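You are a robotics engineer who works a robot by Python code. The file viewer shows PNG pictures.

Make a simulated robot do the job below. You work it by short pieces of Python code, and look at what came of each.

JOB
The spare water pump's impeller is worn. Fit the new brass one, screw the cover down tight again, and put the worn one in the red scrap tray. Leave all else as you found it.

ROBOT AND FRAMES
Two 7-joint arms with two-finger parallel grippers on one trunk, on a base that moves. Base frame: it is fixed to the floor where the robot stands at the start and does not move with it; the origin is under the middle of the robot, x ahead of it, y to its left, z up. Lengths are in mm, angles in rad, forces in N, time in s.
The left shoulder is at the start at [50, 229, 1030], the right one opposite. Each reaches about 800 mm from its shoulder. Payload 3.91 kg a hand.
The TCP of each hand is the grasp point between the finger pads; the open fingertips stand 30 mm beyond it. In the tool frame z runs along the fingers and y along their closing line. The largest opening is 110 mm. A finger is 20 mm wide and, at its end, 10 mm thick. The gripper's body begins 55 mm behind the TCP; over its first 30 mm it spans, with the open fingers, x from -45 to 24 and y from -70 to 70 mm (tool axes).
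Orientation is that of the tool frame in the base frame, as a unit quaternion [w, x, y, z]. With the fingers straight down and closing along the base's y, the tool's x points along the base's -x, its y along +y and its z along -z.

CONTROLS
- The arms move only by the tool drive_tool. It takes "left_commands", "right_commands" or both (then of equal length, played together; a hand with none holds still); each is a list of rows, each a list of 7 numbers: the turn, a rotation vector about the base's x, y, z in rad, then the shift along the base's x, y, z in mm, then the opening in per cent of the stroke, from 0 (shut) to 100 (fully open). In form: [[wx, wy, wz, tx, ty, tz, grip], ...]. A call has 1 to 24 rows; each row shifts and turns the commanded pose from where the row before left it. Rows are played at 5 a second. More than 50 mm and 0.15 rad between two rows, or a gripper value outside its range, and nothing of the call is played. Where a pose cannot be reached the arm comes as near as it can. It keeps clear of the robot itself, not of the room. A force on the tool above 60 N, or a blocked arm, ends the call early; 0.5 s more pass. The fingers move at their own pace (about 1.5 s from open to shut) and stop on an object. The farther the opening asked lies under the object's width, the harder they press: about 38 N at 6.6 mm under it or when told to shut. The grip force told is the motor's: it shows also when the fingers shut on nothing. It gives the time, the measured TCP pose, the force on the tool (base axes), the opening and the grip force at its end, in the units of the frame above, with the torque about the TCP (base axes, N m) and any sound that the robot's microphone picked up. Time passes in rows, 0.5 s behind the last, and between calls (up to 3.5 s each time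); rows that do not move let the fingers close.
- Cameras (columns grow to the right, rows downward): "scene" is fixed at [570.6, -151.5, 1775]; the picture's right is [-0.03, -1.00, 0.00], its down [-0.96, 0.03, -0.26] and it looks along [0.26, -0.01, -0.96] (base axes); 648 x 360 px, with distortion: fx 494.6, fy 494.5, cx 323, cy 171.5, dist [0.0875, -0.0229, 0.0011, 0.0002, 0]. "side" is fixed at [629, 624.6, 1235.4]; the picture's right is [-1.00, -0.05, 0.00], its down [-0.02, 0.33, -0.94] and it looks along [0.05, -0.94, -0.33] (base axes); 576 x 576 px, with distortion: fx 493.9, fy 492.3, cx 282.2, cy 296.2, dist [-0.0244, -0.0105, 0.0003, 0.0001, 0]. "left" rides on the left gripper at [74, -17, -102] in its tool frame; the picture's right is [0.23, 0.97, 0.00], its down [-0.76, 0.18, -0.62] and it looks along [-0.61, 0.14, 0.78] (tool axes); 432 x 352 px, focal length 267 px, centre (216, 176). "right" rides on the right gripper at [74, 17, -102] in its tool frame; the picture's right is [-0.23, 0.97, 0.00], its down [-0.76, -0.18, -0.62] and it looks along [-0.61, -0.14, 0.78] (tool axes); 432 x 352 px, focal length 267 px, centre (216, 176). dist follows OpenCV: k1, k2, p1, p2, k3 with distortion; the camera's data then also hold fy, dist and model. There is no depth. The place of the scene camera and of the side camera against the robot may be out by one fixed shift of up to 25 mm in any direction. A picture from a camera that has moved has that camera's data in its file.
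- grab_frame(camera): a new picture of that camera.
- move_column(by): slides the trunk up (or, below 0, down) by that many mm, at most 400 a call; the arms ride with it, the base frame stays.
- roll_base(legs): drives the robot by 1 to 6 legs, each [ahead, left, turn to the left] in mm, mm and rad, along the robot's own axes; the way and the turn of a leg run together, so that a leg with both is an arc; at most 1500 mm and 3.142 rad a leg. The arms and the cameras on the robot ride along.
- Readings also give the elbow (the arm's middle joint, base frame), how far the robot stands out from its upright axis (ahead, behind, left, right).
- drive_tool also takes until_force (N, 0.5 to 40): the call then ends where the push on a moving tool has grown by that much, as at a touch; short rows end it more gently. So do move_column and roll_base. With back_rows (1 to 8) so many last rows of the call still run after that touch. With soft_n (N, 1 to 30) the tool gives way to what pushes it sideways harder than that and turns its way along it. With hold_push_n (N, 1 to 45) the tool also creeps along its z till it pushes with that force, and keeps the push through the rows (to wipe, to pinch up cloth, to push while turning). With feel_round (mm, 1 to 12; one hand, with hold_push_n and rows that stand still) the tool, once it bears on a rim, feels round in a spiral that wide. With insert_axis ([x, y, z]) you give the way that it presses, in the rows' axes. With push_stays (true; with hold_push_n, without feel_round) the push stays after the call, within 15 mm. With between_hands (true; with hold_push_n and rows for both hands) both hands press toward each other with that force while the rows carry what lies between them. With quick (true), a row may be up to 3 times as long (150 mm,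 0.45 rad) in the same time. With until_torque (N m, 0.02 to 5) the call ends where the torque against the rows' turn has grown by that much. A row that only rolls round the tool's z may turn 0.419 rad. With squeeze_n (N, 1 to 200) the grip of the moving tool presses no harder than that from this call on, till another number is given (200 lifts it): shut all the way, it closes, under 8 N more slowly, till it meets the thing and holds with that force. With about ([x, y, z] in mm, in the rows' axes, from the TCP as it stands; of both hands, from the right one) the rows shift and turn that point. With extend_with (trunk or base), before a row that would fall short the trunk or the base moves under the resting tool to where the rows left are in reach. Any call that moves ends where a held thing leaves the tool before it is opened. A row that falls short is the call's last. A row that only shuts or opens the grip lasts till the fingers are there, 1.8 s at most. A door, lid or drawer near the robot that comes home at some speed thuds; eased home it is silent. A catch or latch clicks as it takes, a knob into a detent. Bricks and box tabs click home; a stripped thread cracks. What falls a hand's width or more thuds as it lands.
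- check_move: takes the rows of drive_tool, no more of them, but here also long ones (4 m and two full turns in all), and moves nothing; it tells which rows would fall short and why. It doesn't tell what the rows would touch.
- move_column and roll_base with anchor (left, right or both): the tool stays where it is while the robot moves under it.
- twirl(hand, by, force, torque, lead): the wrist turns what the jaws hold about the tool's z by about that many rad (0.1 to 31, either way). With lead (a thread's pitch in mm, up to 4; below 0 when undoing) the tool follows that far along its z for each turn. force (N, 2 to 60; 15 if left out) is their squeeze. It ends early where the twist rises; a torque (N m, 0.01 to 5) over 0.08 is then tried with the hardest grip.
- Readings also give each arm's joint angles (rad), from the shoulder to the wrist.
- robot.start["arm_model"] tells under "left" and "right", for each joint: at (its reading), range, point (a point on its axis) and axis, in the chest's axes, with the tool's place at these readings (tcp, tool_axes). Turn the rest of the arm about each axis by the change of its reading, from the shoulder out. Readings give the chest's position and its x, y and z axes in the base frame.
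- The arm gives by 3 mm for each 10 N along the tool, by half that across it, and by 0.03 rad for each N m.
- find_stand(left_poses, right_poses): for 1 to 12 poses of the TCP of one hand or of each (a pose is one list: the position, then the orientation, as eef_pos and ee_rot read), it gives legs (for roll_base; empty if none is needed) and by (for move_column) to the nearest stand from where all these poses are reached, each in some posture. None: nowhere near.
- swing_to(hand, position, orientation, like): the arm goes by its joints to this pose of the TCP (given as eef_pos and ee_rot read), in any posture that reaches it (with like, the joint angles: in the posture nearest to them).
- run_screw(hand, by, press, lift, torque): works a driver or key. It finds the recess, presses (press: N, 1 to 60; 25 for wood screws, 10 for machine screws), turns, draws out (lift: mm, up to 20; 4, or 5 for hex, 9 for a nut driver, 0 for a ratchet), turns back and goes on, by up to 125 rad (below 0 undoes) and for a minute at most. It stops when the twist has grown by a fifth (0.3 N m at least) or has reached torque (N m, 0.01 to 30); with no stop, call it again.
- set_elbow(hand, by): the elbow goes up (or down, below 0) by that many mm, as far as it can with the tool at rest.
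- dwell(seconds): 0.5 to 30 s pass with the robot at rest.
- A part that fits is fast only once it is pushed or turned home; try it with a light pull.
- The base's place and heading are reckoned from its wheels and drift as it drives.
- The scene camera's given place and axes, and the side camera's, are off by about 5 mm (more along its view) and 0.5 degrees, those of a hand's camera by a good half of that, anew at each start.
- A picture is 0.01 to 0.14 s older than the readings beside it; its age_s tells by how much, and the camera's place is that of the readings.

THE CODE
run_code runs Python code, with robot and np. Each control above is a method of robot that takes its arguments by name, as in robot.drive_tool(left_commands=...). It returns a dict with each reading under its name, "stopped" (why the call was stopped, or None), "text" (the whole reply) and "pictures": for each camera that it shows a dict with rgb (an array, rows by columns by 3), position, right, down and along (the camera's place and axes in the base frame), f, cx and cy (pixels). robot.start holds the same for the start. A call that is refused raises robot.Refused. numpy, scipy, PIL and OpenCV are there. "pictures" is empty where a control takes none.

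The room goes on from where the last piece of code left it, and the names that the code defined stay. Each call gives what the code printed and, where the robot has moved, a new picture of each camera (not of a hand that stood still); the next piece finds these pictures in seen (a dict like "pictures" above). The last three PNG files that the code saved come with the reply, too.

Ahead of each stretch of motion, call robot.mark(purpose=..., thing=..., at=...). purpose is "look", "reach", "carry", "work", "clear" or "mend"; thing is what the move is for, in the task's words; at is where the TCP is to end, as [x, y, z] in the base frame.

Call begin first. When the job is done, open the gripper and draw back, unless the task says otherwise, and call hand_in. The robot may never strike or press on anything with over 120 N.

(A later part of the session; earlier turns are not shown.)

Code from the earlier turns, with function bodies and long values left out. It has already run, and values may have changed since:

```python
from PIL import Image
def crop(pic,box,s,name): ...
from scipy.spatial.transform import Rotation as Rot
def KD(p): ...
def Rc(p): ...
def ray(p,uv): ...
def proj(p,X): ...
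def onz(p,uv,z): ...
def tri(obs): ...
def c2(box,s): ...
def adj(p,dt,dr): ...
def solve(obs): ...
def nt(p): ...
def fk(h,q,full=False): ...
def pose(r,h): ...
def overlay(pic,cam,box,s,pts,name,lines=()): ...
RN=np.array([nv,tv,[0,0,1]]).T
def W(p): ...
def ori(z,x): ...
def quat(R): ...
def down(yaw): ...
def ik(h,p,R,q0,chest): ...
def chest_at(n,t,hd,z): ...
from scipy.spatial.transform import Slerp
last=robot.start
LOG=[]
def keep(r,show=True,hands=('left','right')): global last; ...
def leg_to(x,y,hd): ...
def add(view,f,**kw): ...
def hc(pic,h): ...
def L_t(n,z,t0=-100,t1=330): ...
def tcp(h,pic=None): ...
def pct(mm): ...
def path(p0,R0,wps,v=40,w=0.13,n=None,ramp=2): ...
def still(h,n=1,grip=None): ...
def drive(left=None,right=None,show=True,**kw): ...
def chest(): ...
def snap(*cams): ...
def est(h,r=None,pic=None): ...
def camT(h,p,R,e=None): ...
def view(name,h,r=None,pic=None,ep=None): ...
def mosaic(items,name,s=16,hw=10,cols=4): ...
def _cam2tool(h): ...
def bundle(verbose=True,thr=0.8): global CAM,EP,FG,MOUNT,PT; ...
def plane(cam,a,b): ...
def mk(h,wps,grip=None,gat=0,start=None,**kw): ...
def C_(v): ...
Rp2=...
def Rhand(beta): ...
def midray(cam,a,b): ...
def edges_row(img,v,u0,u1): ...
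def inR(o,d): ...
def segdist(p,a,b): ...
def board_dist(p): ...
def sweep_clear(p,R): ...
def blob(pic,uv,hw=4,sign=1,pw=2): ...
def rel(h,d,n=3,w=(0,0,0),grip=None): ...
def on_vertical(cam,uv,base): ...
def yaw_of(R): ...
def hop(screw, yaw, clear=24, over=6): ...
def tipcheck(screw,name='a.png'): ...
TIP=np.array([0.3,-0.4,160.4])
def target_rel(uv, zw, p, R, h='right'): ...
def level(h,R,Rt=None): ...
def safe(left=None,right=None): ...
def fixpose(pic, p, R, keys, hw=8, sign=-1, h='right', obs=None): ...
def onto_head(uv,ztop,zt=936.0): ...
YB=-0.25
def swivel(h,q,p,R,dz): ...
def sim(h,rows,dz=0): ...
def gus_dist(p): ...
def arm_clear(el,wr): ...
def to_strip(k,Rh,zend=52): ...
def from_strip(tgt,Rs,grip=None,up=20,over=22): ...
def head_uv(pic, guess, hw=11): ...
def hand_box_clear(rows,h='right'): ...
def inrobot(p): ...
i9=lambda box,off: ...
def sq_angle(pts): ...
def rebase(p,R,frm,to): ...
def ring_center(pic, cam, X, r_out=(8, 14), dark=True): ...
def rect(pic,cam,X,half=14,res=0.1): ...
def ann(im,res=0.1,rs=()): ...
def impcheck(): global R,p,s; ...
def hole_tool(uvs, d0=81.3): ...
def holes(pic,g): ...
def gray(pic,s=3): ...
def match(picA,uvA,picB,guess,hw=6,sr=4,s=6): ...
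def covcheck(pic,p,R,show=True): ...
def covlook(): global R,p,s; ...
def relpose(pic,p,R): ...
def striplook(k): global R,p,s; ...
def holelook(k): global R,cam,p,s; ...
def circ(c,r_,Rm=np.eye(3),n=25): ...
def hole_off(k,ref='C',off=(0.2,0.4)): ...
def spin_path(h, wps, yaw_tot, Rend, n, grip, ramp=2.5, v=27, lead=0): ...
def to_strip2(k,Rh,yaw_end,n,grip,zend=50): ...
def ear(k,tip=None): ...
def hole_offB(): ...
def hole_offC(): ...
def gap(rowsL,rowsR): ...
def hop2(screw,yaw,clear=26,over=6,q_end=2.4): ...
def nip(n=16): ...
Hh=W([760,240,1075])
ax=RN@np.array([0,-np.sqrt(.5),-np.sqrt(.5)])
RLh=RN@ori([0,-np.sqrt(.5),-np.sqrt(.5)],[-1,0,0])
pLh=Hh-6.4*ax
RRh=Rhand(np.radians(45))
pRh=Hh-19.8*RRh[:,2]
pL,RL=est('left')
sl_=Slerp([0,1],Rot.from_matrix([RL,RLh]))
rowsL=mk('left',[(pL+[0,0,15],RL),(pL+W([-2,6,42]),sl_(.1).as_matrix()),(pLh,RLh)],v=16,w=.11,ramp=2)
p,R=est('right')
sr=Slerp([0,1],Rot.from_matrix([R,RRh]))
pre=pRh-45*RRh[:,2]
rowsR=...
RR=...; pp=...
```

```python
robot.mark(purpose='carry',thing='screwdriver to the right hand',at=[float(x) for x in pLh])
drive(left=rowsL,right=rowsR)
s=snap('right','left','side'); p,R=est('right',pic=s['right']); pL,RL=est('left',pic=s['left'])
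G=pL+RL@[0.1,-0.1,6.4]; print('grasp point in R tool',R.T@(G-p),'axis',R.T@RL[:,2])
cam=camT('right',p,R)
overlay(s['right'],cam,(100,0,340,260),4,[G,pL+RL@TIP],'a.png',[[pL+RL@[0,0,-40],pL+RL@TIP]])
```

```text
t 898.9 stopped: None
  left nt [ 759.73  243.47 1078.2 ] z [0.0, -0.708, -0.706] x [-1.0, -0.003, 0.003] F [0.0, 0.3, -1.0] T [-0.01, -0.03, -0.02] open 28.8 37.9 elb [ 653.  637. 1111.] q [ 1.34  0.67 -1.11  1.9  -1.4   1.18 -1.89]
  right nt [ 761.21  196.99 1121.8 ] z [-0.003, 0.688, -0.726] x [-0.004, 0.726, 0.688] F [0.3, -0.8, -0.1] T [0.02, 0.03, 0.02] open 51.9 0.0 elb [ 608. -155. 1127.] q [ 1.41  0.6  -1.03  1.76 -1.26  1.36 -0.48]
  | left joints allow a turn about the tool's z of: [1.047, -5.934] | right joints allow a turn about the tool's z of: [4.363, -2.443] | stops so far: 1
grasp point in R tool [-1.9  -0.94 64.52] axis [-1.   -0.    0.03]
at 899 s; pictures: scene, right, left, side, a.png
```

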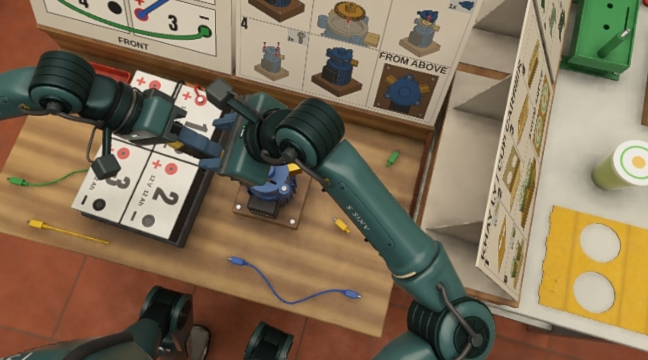

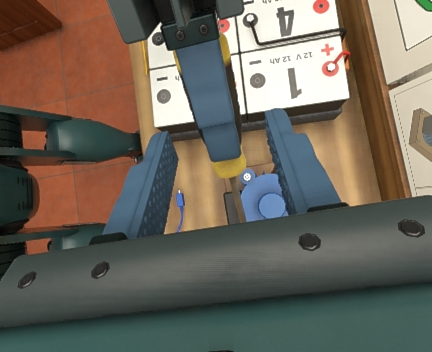

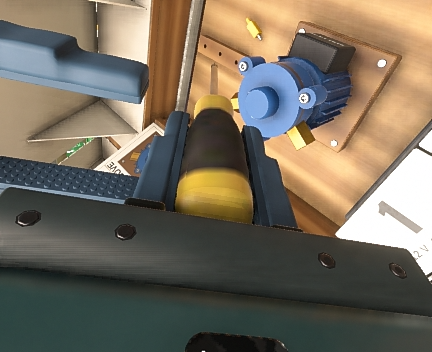

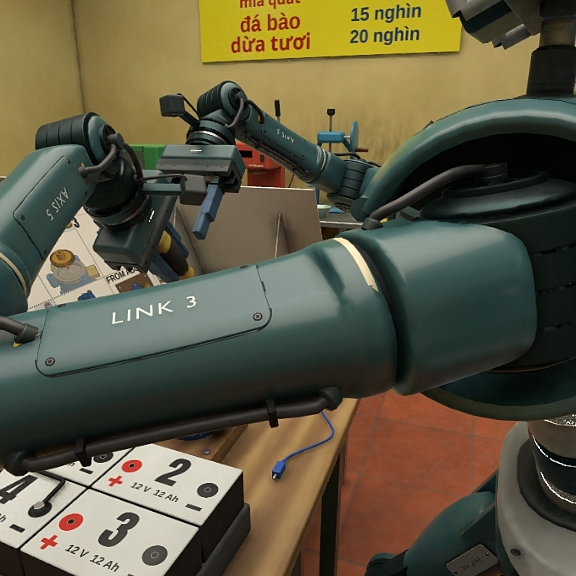

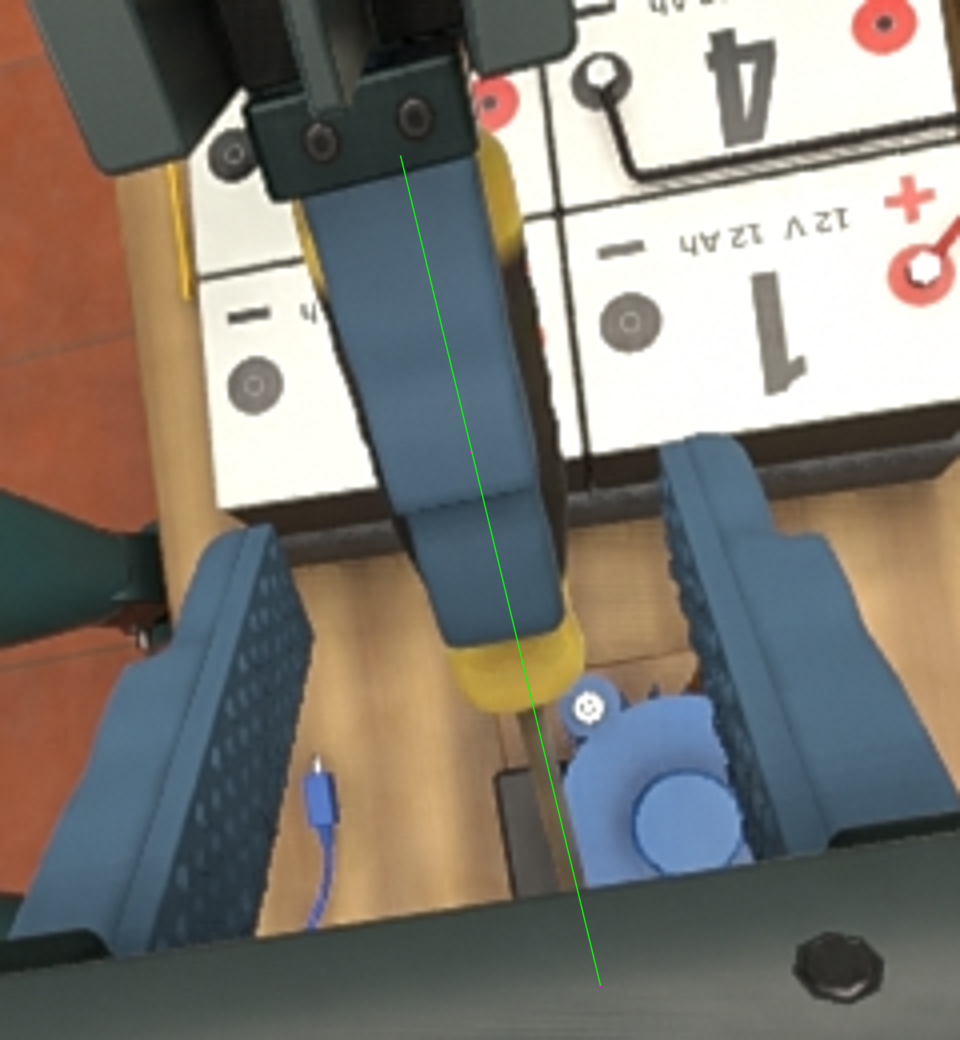

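```python
d=R@np.array([-1.7,-1.8,64.5-19.6])
robot.mark(purpose='reach',thing='screwdriver handle',at=[float(x) for x in p+d])
drive(right=rel('right',d*.45+R@[-.8,-.9,0],n=2)+rel('right',d*.55-R@[-.8,-.9,0],n=3))
s=snap('right','left'); p,R=est('right',pic=s['right']); pL,RL=est('left',pic=s['left'])
G=pL+RL@[0.1,-0.1,6.4]; print('grasp point in R tool',R.T@(G-p))
overlay(s['right'],camT('right',p,R),(100,0,340,260),4,[G,pL+RL@TIP],'a.png',[[p+R@[40,YB,19.8],p+R@[-60,YB,21.5]]])
```

```text
t 900.3 stopped: None
  right nt [ 759.21  223.87 1088.5 ] z [-0.003, 0.688, -0.726] x [-0.004, 0.726, 0.688] F [-1.0, 0.8, 0.4] T [0.01, -0.01, -0.01] open 51.9 0.0 elb [ 613. -145. 1110.] q [ 1.36  0.55 -1.08  1.78 -1.34  1.29 -0.46]
  | right joints allow a turn about the tool's z of: [4.538, -2.443] | stops so far: 1
grasp point in R tool [ 0.93  0.41 20.44]
at 900 s; pictures: scene, right, side, a.png
```

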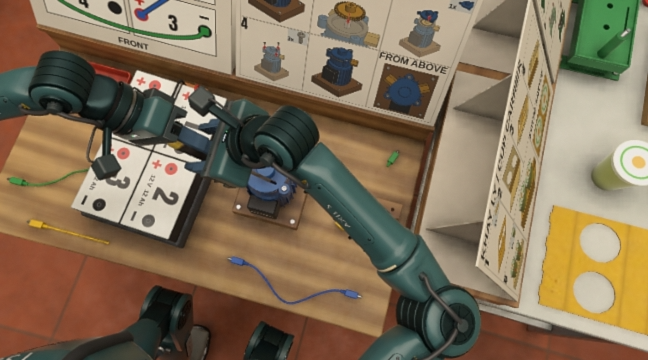

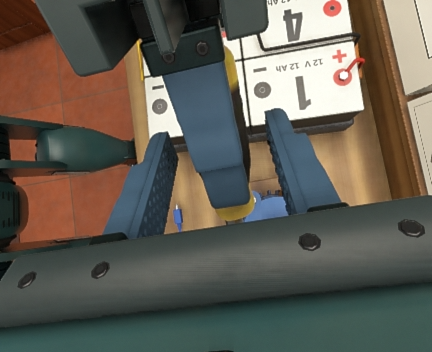

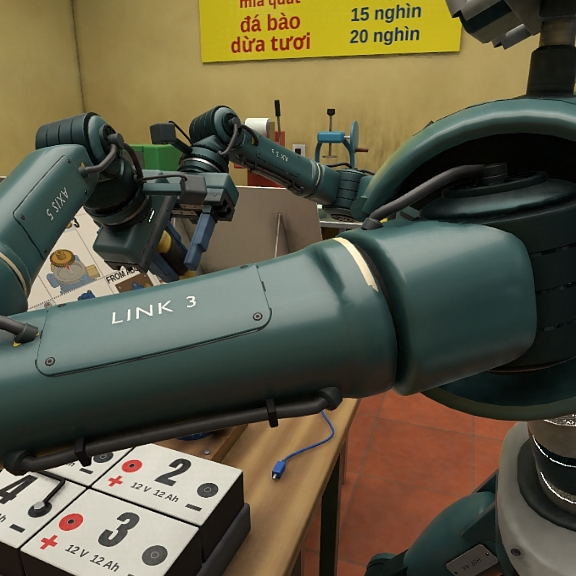

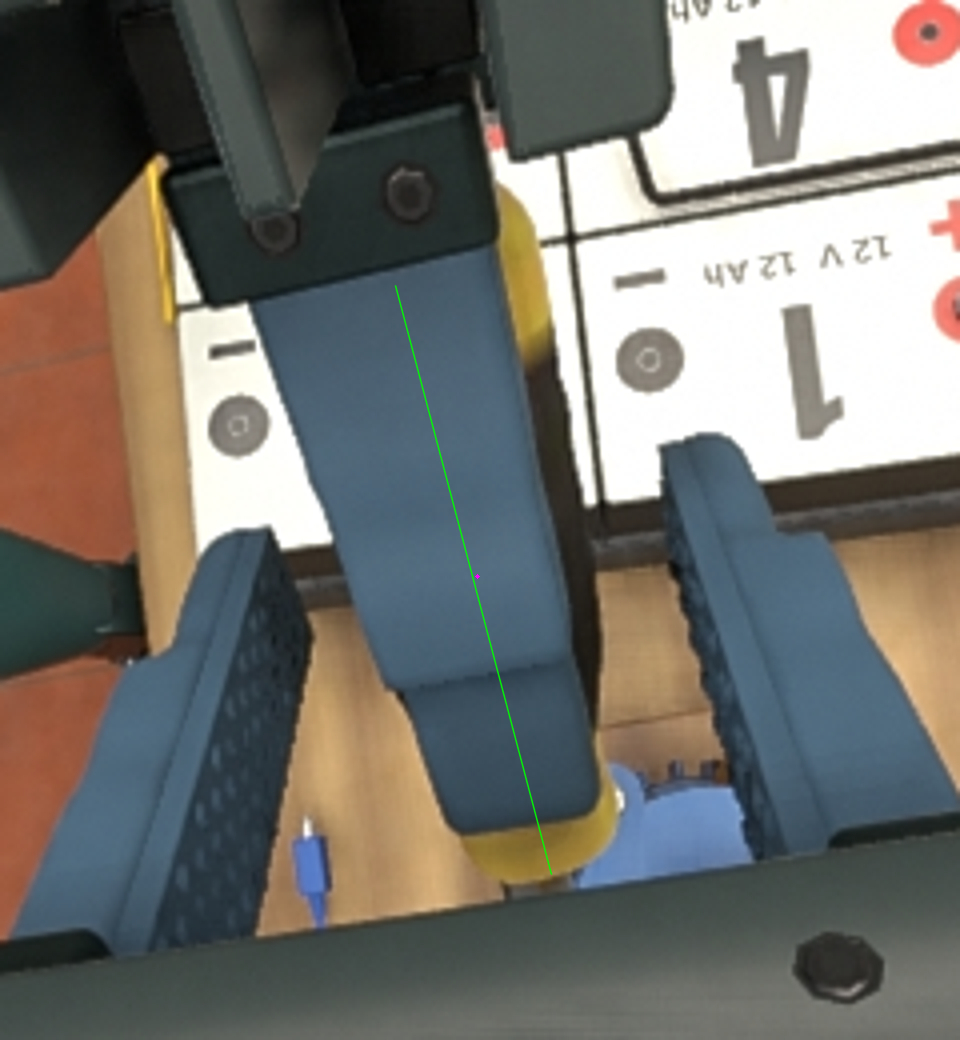

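```python
drive(right=rel('right',R@[0.5,0,1.0],n=1)+still('right',1,0))
print(last['left_contact_force'],last['left_opening'])
s=snap('right','left'); p,R=est('right',pic=s['right']); pL,RL=est('left',pic=s['left'])
print('grasp point in R tool',R.T@(pL+RL@[0.1,-0.1,6.4]-p))
crop(s['left'],(100,40,340,240),4,'a.png')
```

```text
t 901.1 stopped: None
  right nt [ 758.35  226.01 1087.4 ] z [0.002, 0.689, -0.724] x [-0.001, 0.724, 0.689] F [-0.4, 0.4, 0.8] T [-0.01, 0.0, -0.02] open 32.3 38.1 elb [ 613. -145. 1110.] q [ 1.36  0.55 -1.08  1.79 -1.35  1.28 -0.45]
  | right joints allow a turn about the tool's z of: [4.538, -2.443] | stops so far: 1
[-0.7, -0.2, -1.8] 28.8
grasp point in R tool [ 0.41  1.32 18.64]
at 901 s; pictures: scene, right, side, a.png
```

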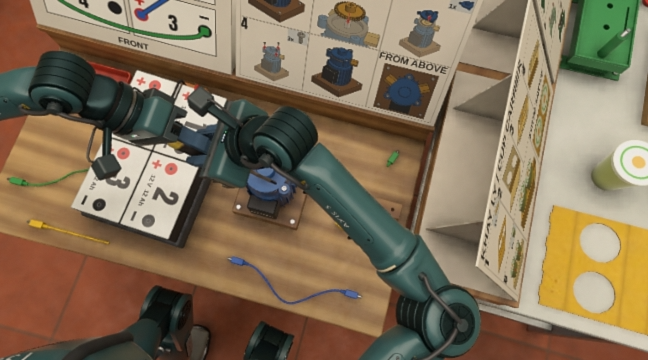

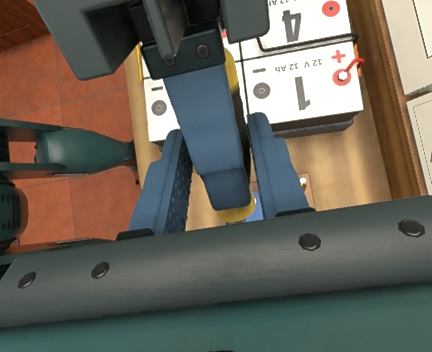

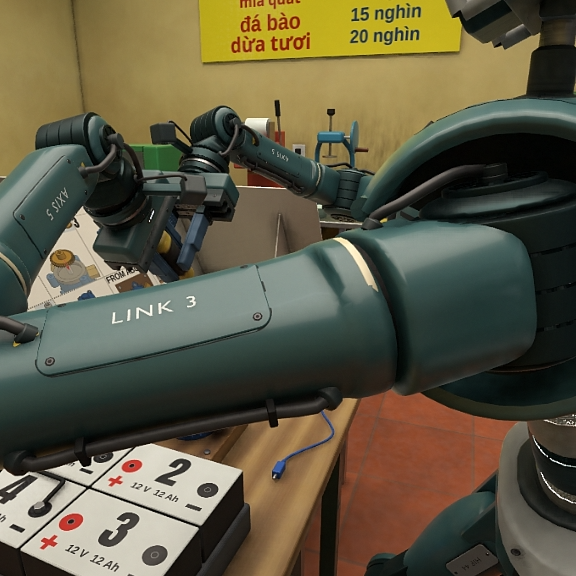

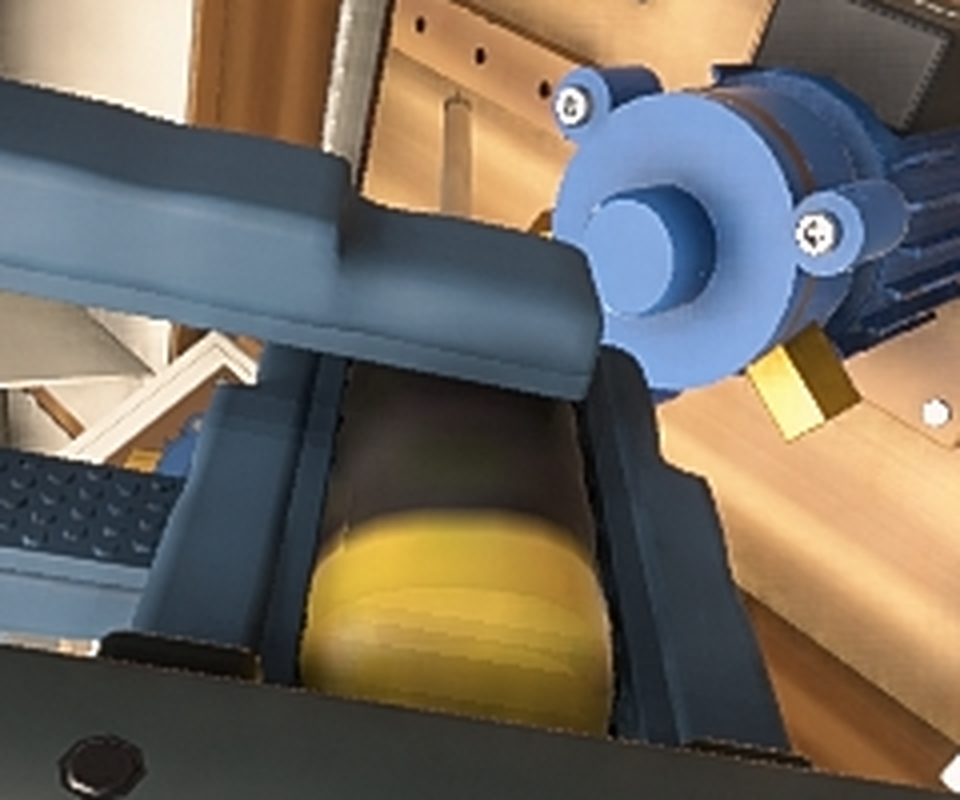

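```python
gLr=W([715,380,1185])
robot.mark(purpose='clear',thing='screwdriver',at=[float(x) for x in gLr])
pL,RL=est('left')
rowsL=still('left',1,pct(44))+mk('left',[(pL-45*RL[:,2],RL),(pL-100*RL[:,2],RL),(gLr,RL)],grip=pct(44),v=28,ramp=2)
for r_ in rowsL[-3:]: r_[6]=float(pct(60))
assert safe(left=rowsL)
drive(left=rowsL)
s=snap('right','left'); p,R=est('right',pic=s['right']); print(last['right_opening'],last['right_contact_force'],last['right_ft_torque'])
overlay(s['right'],camT('right',p,R),(100,0,340,260),4,[],'a.png',[[p+R@[50,YB,18],p+R@[-60,YB,21]]])
cl=camT('left',*est('left',pic=s['left'])); overlay(s['left'],cl,(130,20,330,200),5,[p+R@[-154,YB,23]],'b.png',[[p+R@[50,YB,17.4],p+R@[-154,YB,23]]])
print(RN.T@Rp2)
```

```text
t 903.9 stopped: None
  left nt [ 715.83  380.74 1185.8 ] z [0.003, -0.707, -0.707] x [-1.0, -0.002, -0.002] F [0.3, 0.4, 0.3] T [0.01, 0.02, -0.03] open 59.4 0.0 elb [ 581.  728. 1153.] q [ 1.45  1.04 -0.86  2.   -1.01  1.43 -1.98]
  | left joints allow a turn about the tool's z of: [1.047, -5.236] | stops so far: 1
32.3 [-0.3, 0.2, -0.3] [0.01, 0.03, -0.03]
[[ 0.09  0.98  0.16]
 [ 1.   -0.09  0.01]
 [ 0.03  0.16 -0.99]]
at 904 s; pictures: scene, left, side, a.png, b.png
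```

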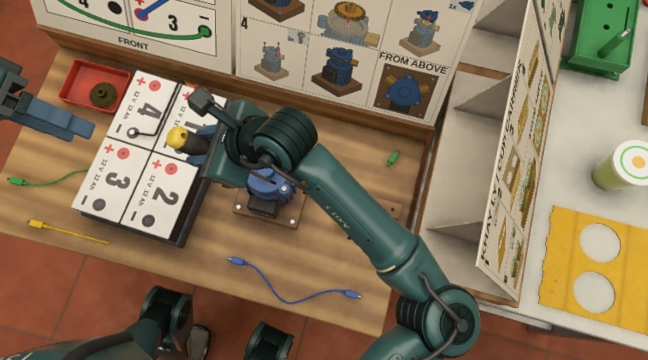

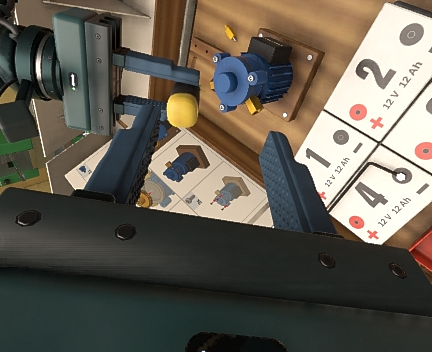

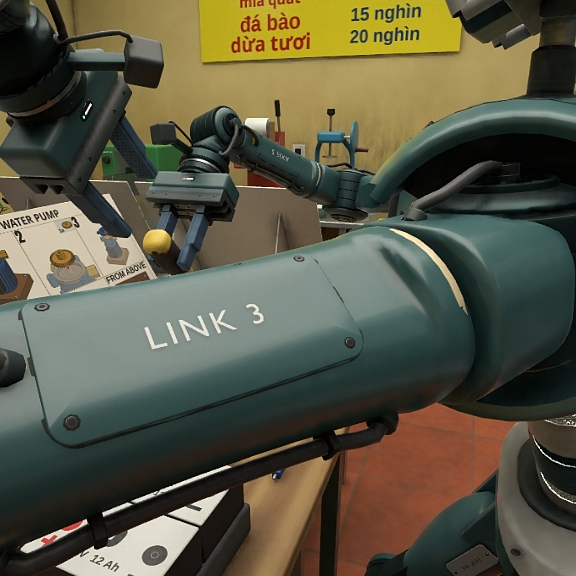

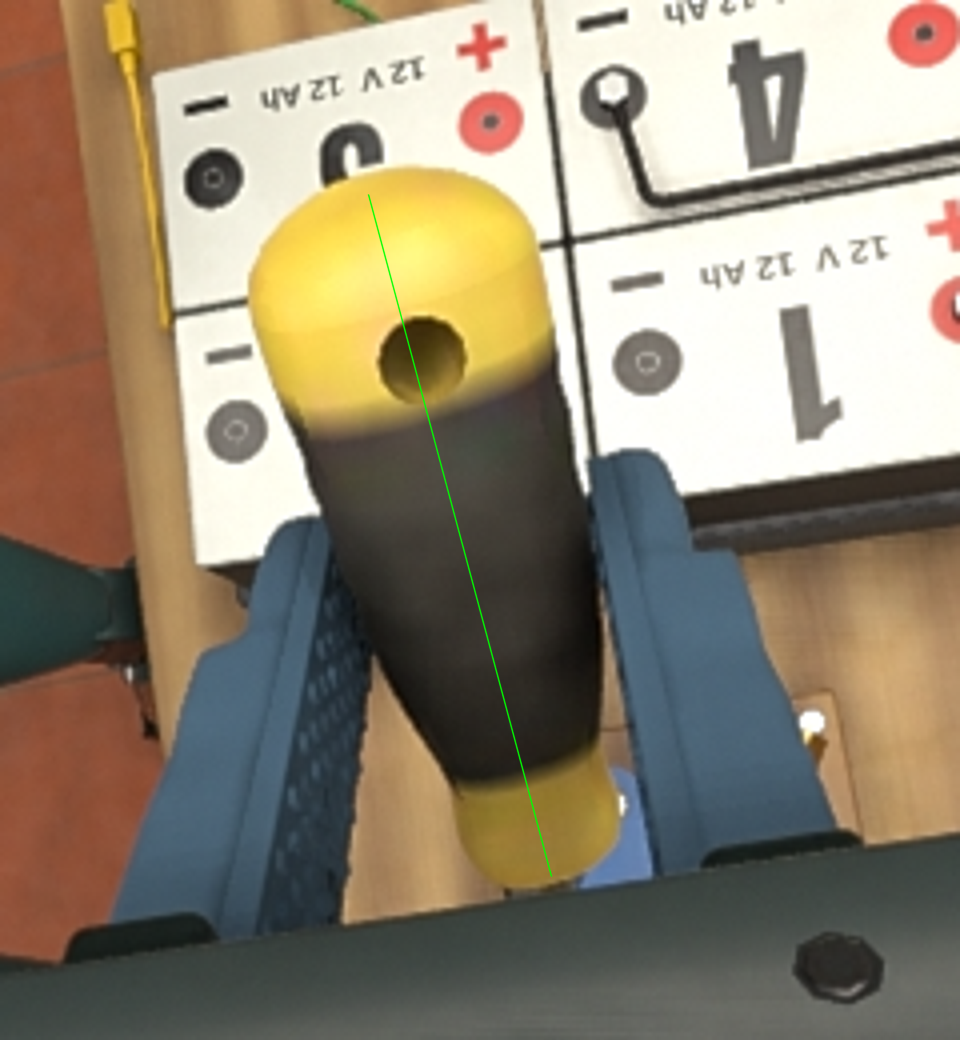

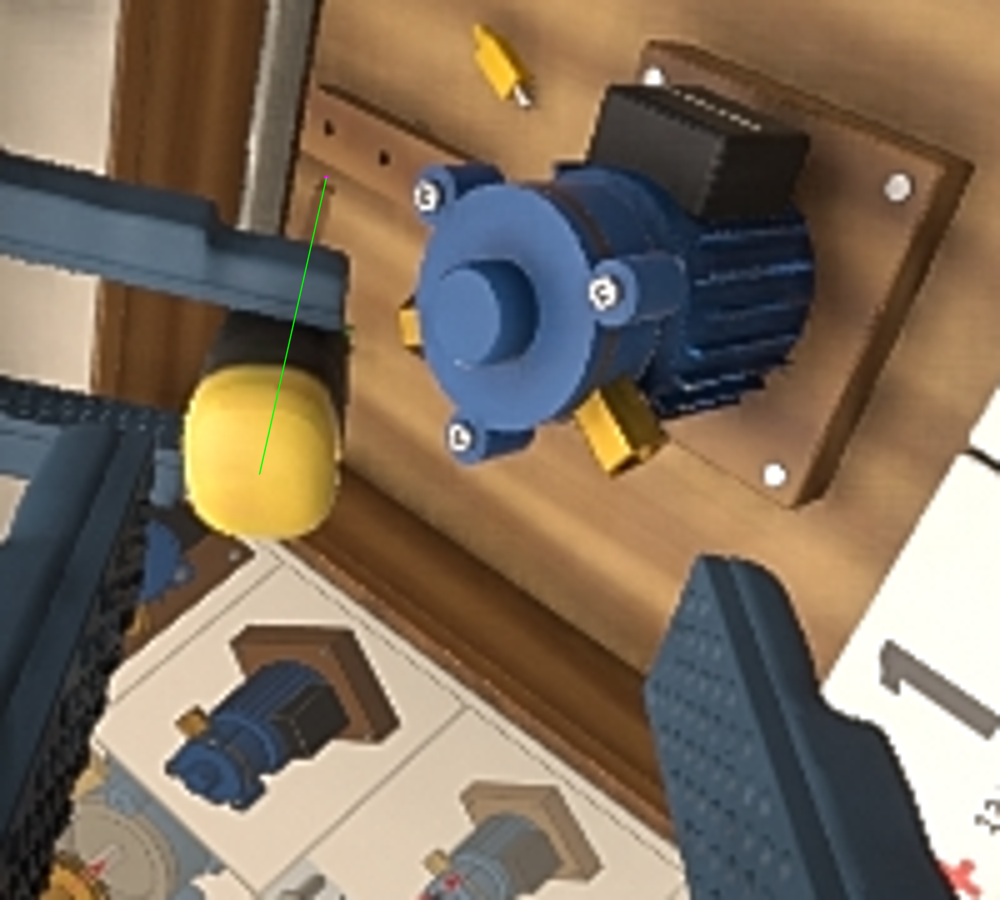

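```python
zz=np.array([0.158,0.008,-0.987]); zz/=np.linalg.norm(zz); xx=np.array([0.03,1,0.013]); xx-=zz*(xx@zz); xx/=np.linalg.norm(xx)
Rp3=RN@ori(zz,xx); print(RN.T@Rp3, nt(Rp3@[-154,0,4.4]))
p,R=est('right'); sr=Slerp([0,1],Rot.from_matrix([R,Rp3])); hov=W([930.8,162.5,812])
rowsR=mk('right',[(W([850,190,1040]),sr(.6).as_matrix()),(W([922,165,950]),Rp3),(hov+W([0,0,70]),Rp3),(hov,Rp3)],v=28,w=.11,ramp=3)
print(len(rowsR),safe(right=rowsR),sim('right',rowsR))
pp,RR=p.copy(),R.copy()
for r_ in rowsR:
    pp=pp+r_[3:6]; RR=Rot.from_rotvec(r_[:3]).as_matrix()@RR
    print(nt(pp).round(),'tip',nt(pp+RR@[-154,0,23]).round(),'rail',nt(pp+RR@[0,-56,-55]).round(),nt(pp+RR@[0,56,-55]).round(),'cam',nt(pp+RR@[95,17,-102]).round())
print(robot.check_move(right_commands=rowsR+rel('right',[0,0,-41],n=3))['text'][:200])
```

```text
[[ 0.03  0.99  0.16]
 [ 1.   -0.03  0.01]
 [ 0.01  0.16 -0.99]] [  -3.92 -153.88   -6.33]
17 True min clearance to board 33, ik err 0.0, elbow [ 653.    6. 1070.] q [ 1.28  0.05 -1.57  0.73 -1.85  1.21 -0.89]
[ 762.  224. 1086.] tip [762. 126. 965.] rail [ 706.  187. 1126.] [ 818.  187. 1127.] cam [ 778.  225. 1225.]
[ 773.  220. 1082.] tip [774. 116. 967.] rail [ 716.  185. 1124.] [ 828.  184. 1126.] cam [ 789.  227. 1222.]
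[ 792.  212. 1075.] tip [793.  99. 969.] rail [ 734.  182. 1119.] [ 846.  180. 1122.] cam [ 805.  232. 1214.]
[ 813.  204. 1064.] tip [815.  80. 970.] rail [ 754.  179. 1110.] [ 866.  176. 1115.] cam [ 824.  237. 1200.]
[ 833.  196. 1052.] tip [835.  63. 971.] rail [ 773.  177. 1098.] [ 885.  173. 1107.] cam [ 842.  243. 1184.]
[ 852.  189. 1038.] tip [854.  49. 970.] rail [ 791.  175. 1085.] [ 902.  171. 1096.] cam [ 859.  249. 1165.]
[ 872.  182. 1022.] tip [873.  38. 964.] rail [ 810.  171. 1069.] [ 921.  167. 1081.] cam [ 878.  250. 1144.]
[ 891.  175. 1002.] tip [892.  27. 954.] rail [ 829.  168. 1049.] [ 940.  164. 1063.] cam [ 897.  252. 1120.]
[908. 169. 980.] tip [908.  18. 942.] rail [ 845.  166. 1027.] [ 956.  162. 1042.] cam [ 913.  253. 1093.]
[920. 166. 957.] tip [919.  12. 929.] rail [ 856.  166. 1003.] [ 967.  162. 1020.] cam [ 924.  257. 1064.]
[926. 164. 933.] tip [925.  10. 908.] rail [862. 165. 978.] [972. 162. 996.] cam [ 929.  258. 1037.]
[929. 163. 906.] tip [929.   9. 881.] rail [866. 164. 951.] [976. 161. 969.] cam [ 933.  256. 1010.]
[931. 163. 879.] tip [930.   9. 854.] rail [867. 164. 924.] [977. 160. 942.] cam [934. 256. 983.]
[931. 163. 852.] tip [930.   9. 827.] rail [867. 164. 898.] [977. 160. 915.] cam [934. 256. 957.]
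[931. 163. 830.] tip [930.   9. 805.] rail [867. 164. 875.] [977. 160. 893.] cam [934. 256. 934.]
[931. 163. 816.] tip [930.   9. 792.] rail [867. 164. 862.] [977. 160. 880.] cam [934. 256. 921.]
[931. 163. 812.] tip [930.   9. 787.] rail [867. 164. 857.] [977. 160. 875.] cam [934. 256. 917.]
every row is in reach
at 904 s; pictures: scene, side
```

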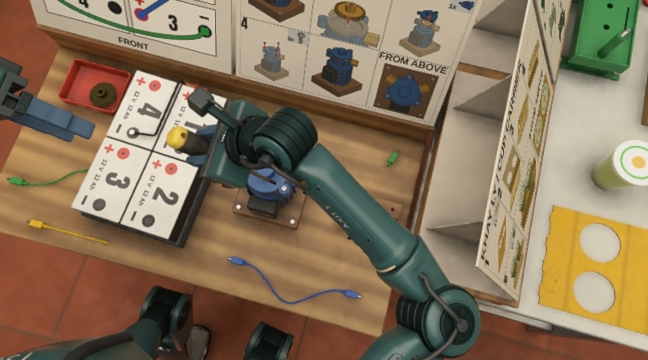

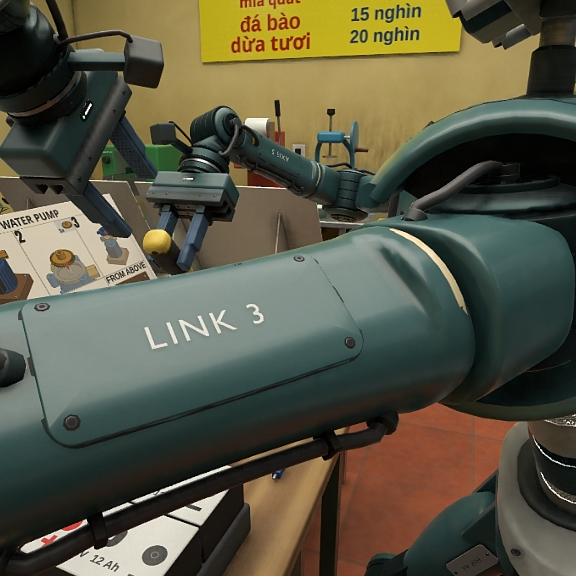

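```python
zz=np.array([0.158,0.021,-0.987]); zz/=np.linalg.norm(zz); xx=np.array([0.03,1,0.026]); xx-=zz*(xx@zz); xx/=np.linalg.norm(xx)
Rp3=RN@ori(zz,xx); sr=Slerp([0,1],Rot.from_matrix([R,Rp3])); hov=W([930.3,162.5,796])
rowsR=mk('right',[(W([850,190,1040]),sr(.6).as_matrix()),(W([922,165,950]),Rp3),(hov+W([0,0,80]),Rp3),(hov,Rp3)],v=28,w=.11,ramp=3)
assert safe(right=rowsR)
robot.mark(purpose='carry',thing='screwdriver back to its place',at=[float(x) for x in W([930.5,162.5,774])])
drive(right=rowsR)
s=snap('right','left','scene'); p,R=est('right',pic=s['right']); print(nt(p))
crop(s['left'],(130,20,330,200),5,'a.png'); crop(s['right'],(0,0,432,260),3,'b.png')
```

```text
t 907.7 stopped: None
  right nt [929.55 163.38 795.  ] z [0.154, 0.018, -0.988] x [0.027, 0.999, 0.022] F [0.2, -0.3, -0.2] T [0.05, -0.03, 0.0] open 32.3 38.1 elb [ 653.   13. 1062.] q [ 1.25  0.03 -1.57  0.68 -1.85  1.18 -0.92]
  | right joints allow a turn about the tool's z of: [4.014, -2.094] | stops so far: 1
[929.96 163.17 795.29]
at 908 s; pictures: scene, right, side, a.png, b.png
```

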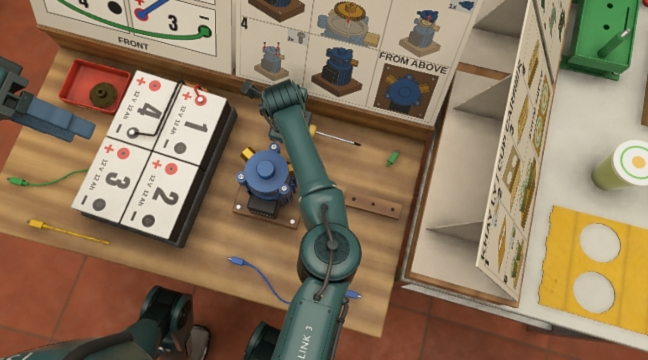

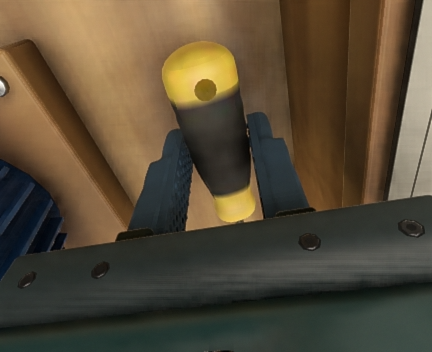

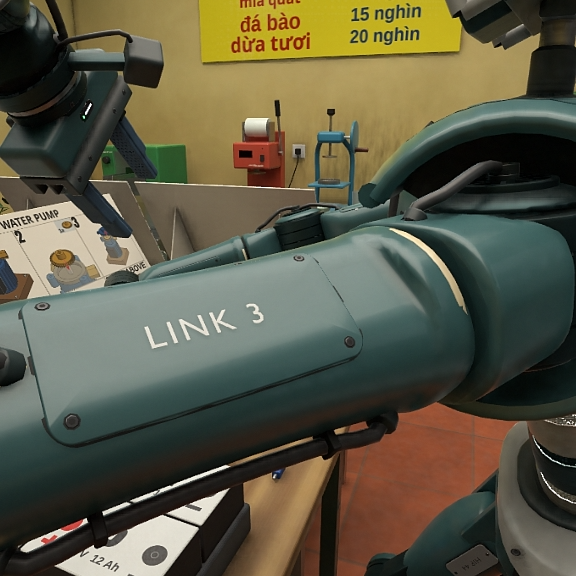

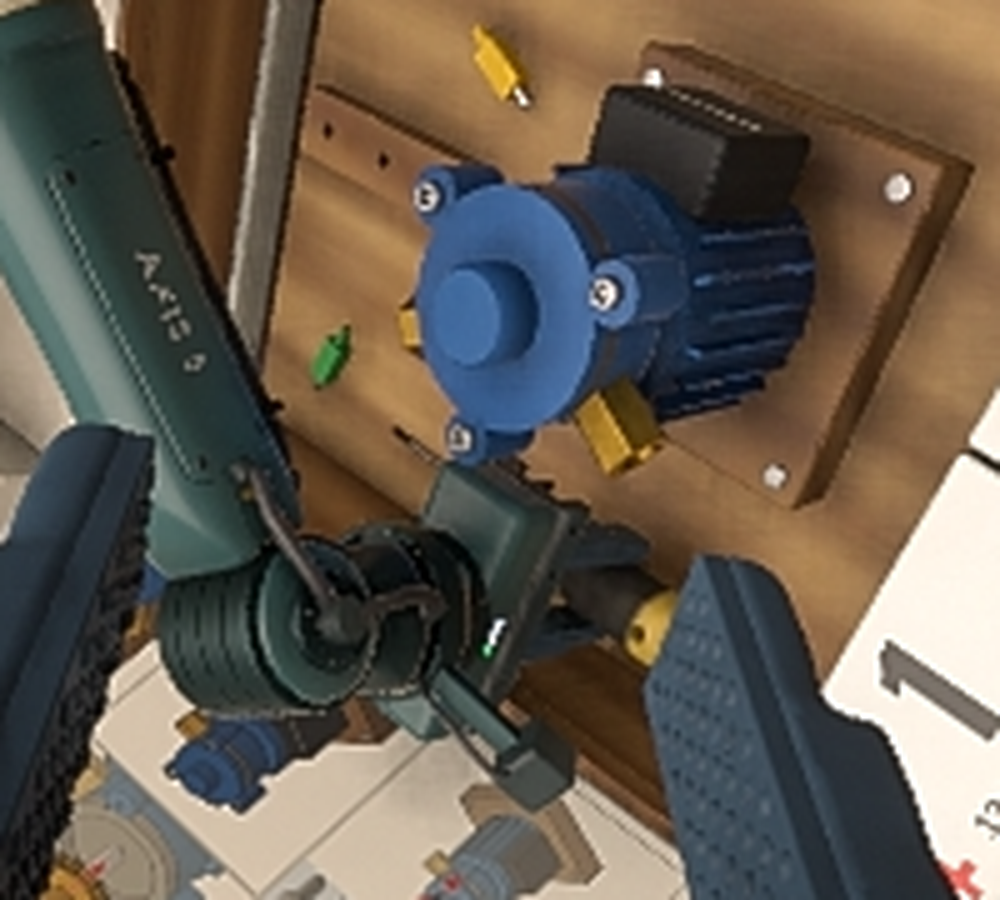

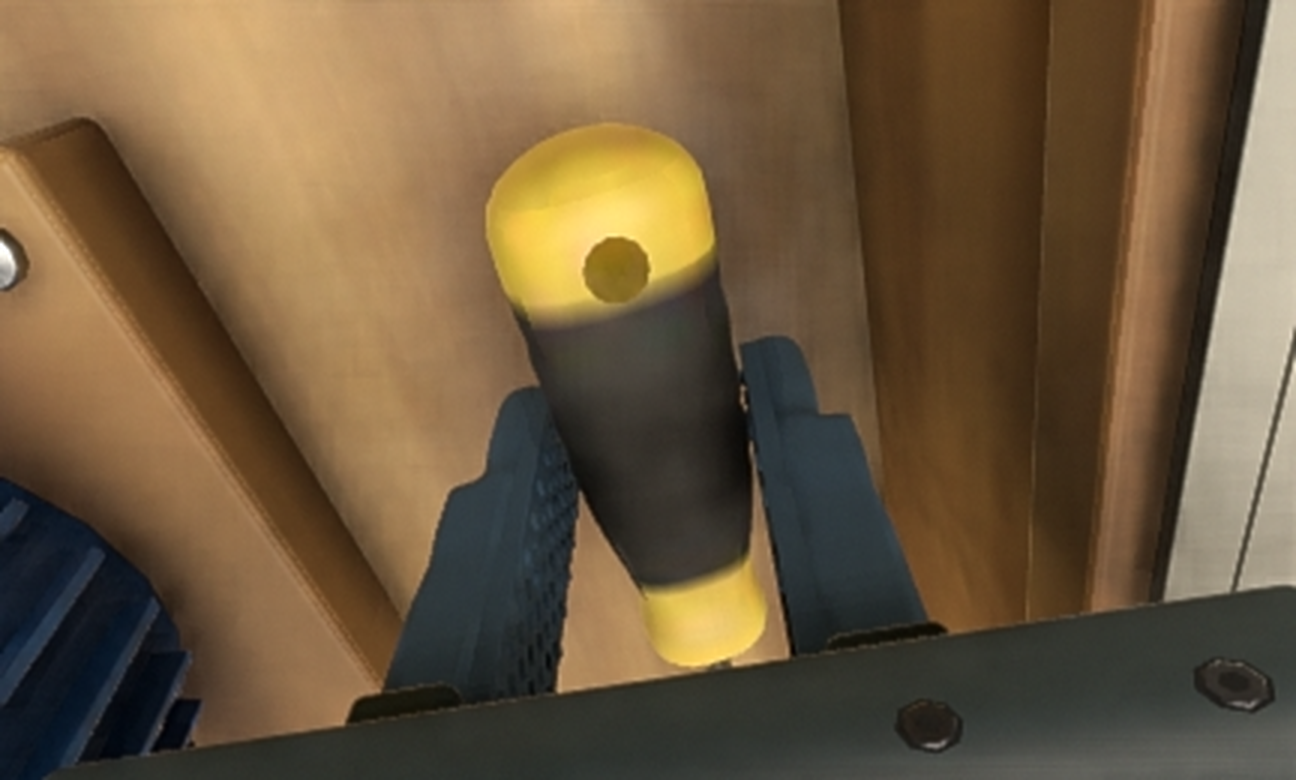

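```python
drive(right=rel('right',[0,0,-14],n=3)+[[0,0,0,0,0,-2.,0]]*5,until_force=3)
s=snap('right','left'); p,R=est('right',pic=s['right']); print(nt(p))
crop(s['left'],(130,20,330,200),5,'a.png')
```

```text
t 910.1 stopped: stopped in row 8 (right hand): the force on the tool changed by as much as was asked; the commanded pose now lies on the row's line, as far along as the tool got
  right nt [929.79 162.93 773.6 ] z [0.154, 0.018, -0.988] x [0.027, 0.999, 0.022] F [-0.4, -0.8, 0.8] T [0.0, 0.01, 0.02] open 32.3 38.5 elb [ 649.   27. 1053.] q [ 1.22 -0.01 -1.57  0.59 -1.85  1.14 -0.96]
  | right joints allow a turn about the tool's z of: [4.014, -1.92] | stops so far: 1 | stopped in row 8 (right hand): the force on the tool changed by as much as was asked; the commanded pose now lies on the row's line, as far along as the tool got
[929.65 162.75 773.24]
at 910 s; pictures: scene, right, side, a.png
```

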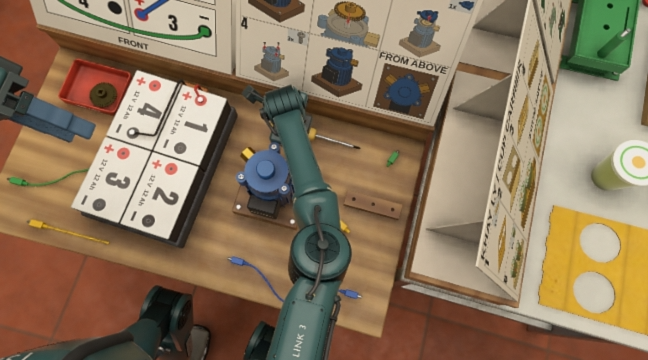

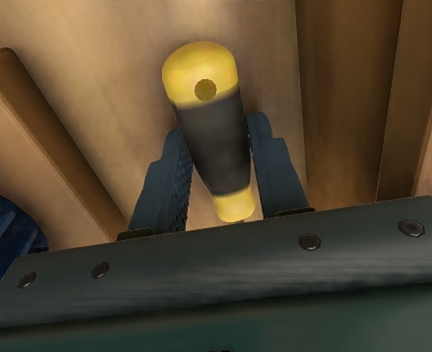

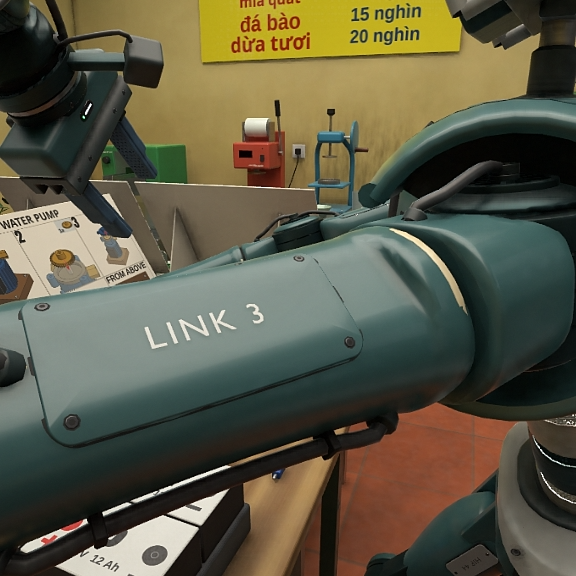

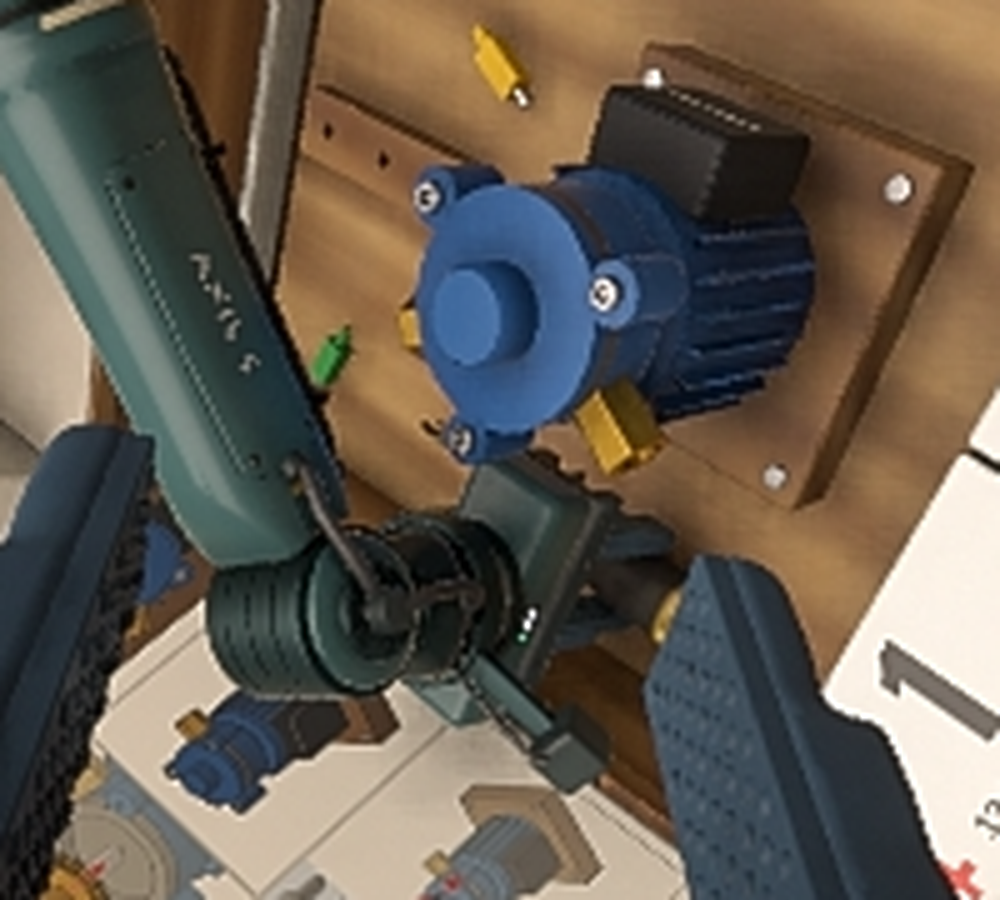

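```python
fin=W([790,140,1090]); Rf=down(np.radians(-80))
robot.mark(purpose='clear',thing='screwdriver',at=[float(x) for x in fin])
drive(right=still('right',1,pct(41)))
p,R=est('right'); sr=Slerp([0,1],Rot.from_matrix([R,Rf]))
rowsR=mk('right',[(p+W([-1,0,16]),R),(p+W([-1,0,90]),R),(W([915,162,975]),sr(.2).as_matrix()),(fin,Rf)],grip=pct(41),v=34,w=.11,ramp=3)
for r_ in rowsR[-5:]: r_[6]=100.
rowsL=still('left',len(rowsR),100.)
print(len(rowsR),sim('right',rowsR),gap([],rowsR))
assert safe(right=rowsR)
drive(right=rowsR)
s=snap('right','left','scene','side')
Image.fromarray(s['right']['rgb']).resize((1296,1056),Image.LANCZOS).save('a.png')
st=robot.start['pictures']['scene']['rgb']
Image.fromarray(np.vstack([st[:,:470],s['scene']['rgb'][:,:470]])).resize((940,1440),Image.LANCZOS).save('b.png')
crop(s['left'],(180,20,330,150),7,'c.png')
```

```text
t 910.8 stopped: None
  right nt [930.32 163.61 774.3 ] z [0.152, 0.019, -0.988] x [0.022, 0.999, 0.023] F [-0.7, -0.2, 3.1] T [0.02, 0.06, -0.01] open 40.6 0.1 elb [ 649.   27. 1053.] q [ 1.22 -0.01 -1.57  0.59 -1.85  1.14 -0.96]
  | right joints allow a turn about the tool's z of: [4.014, -1.92] | stops so far: 1
14 min clearance to board 77, ik err 0.0, elbow [ 636. -105. 1198.] q [ 1.69  0.42 -1.35  1.54 -1.47  1.84 -0.67] [203, 193, 181, 171, 168, 171, 164, 158, 147, 135, 128, 130, 132, 130]
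t 913.9 stopped: None
  right nt [ 791.25  140.07 1090.8 ] z [0.002, -0.004, -1.0] x [-0.175, 0.985, -0.004] F [-0.4, -0.6, 0.5] T [0.04, -0.03, 0.0] open 109.8 0.1 elb [ 632. -109. 1220.] q [ 1.77  0.43 -1.46  1.54 -1.4   1.77 -0.68]
  | right joints allow a turn about the tool's z of: [4.014, -2.269] | stops so far: 1
at 914 s; pictures: scene, right, side, a.png, b.png, c.png
```

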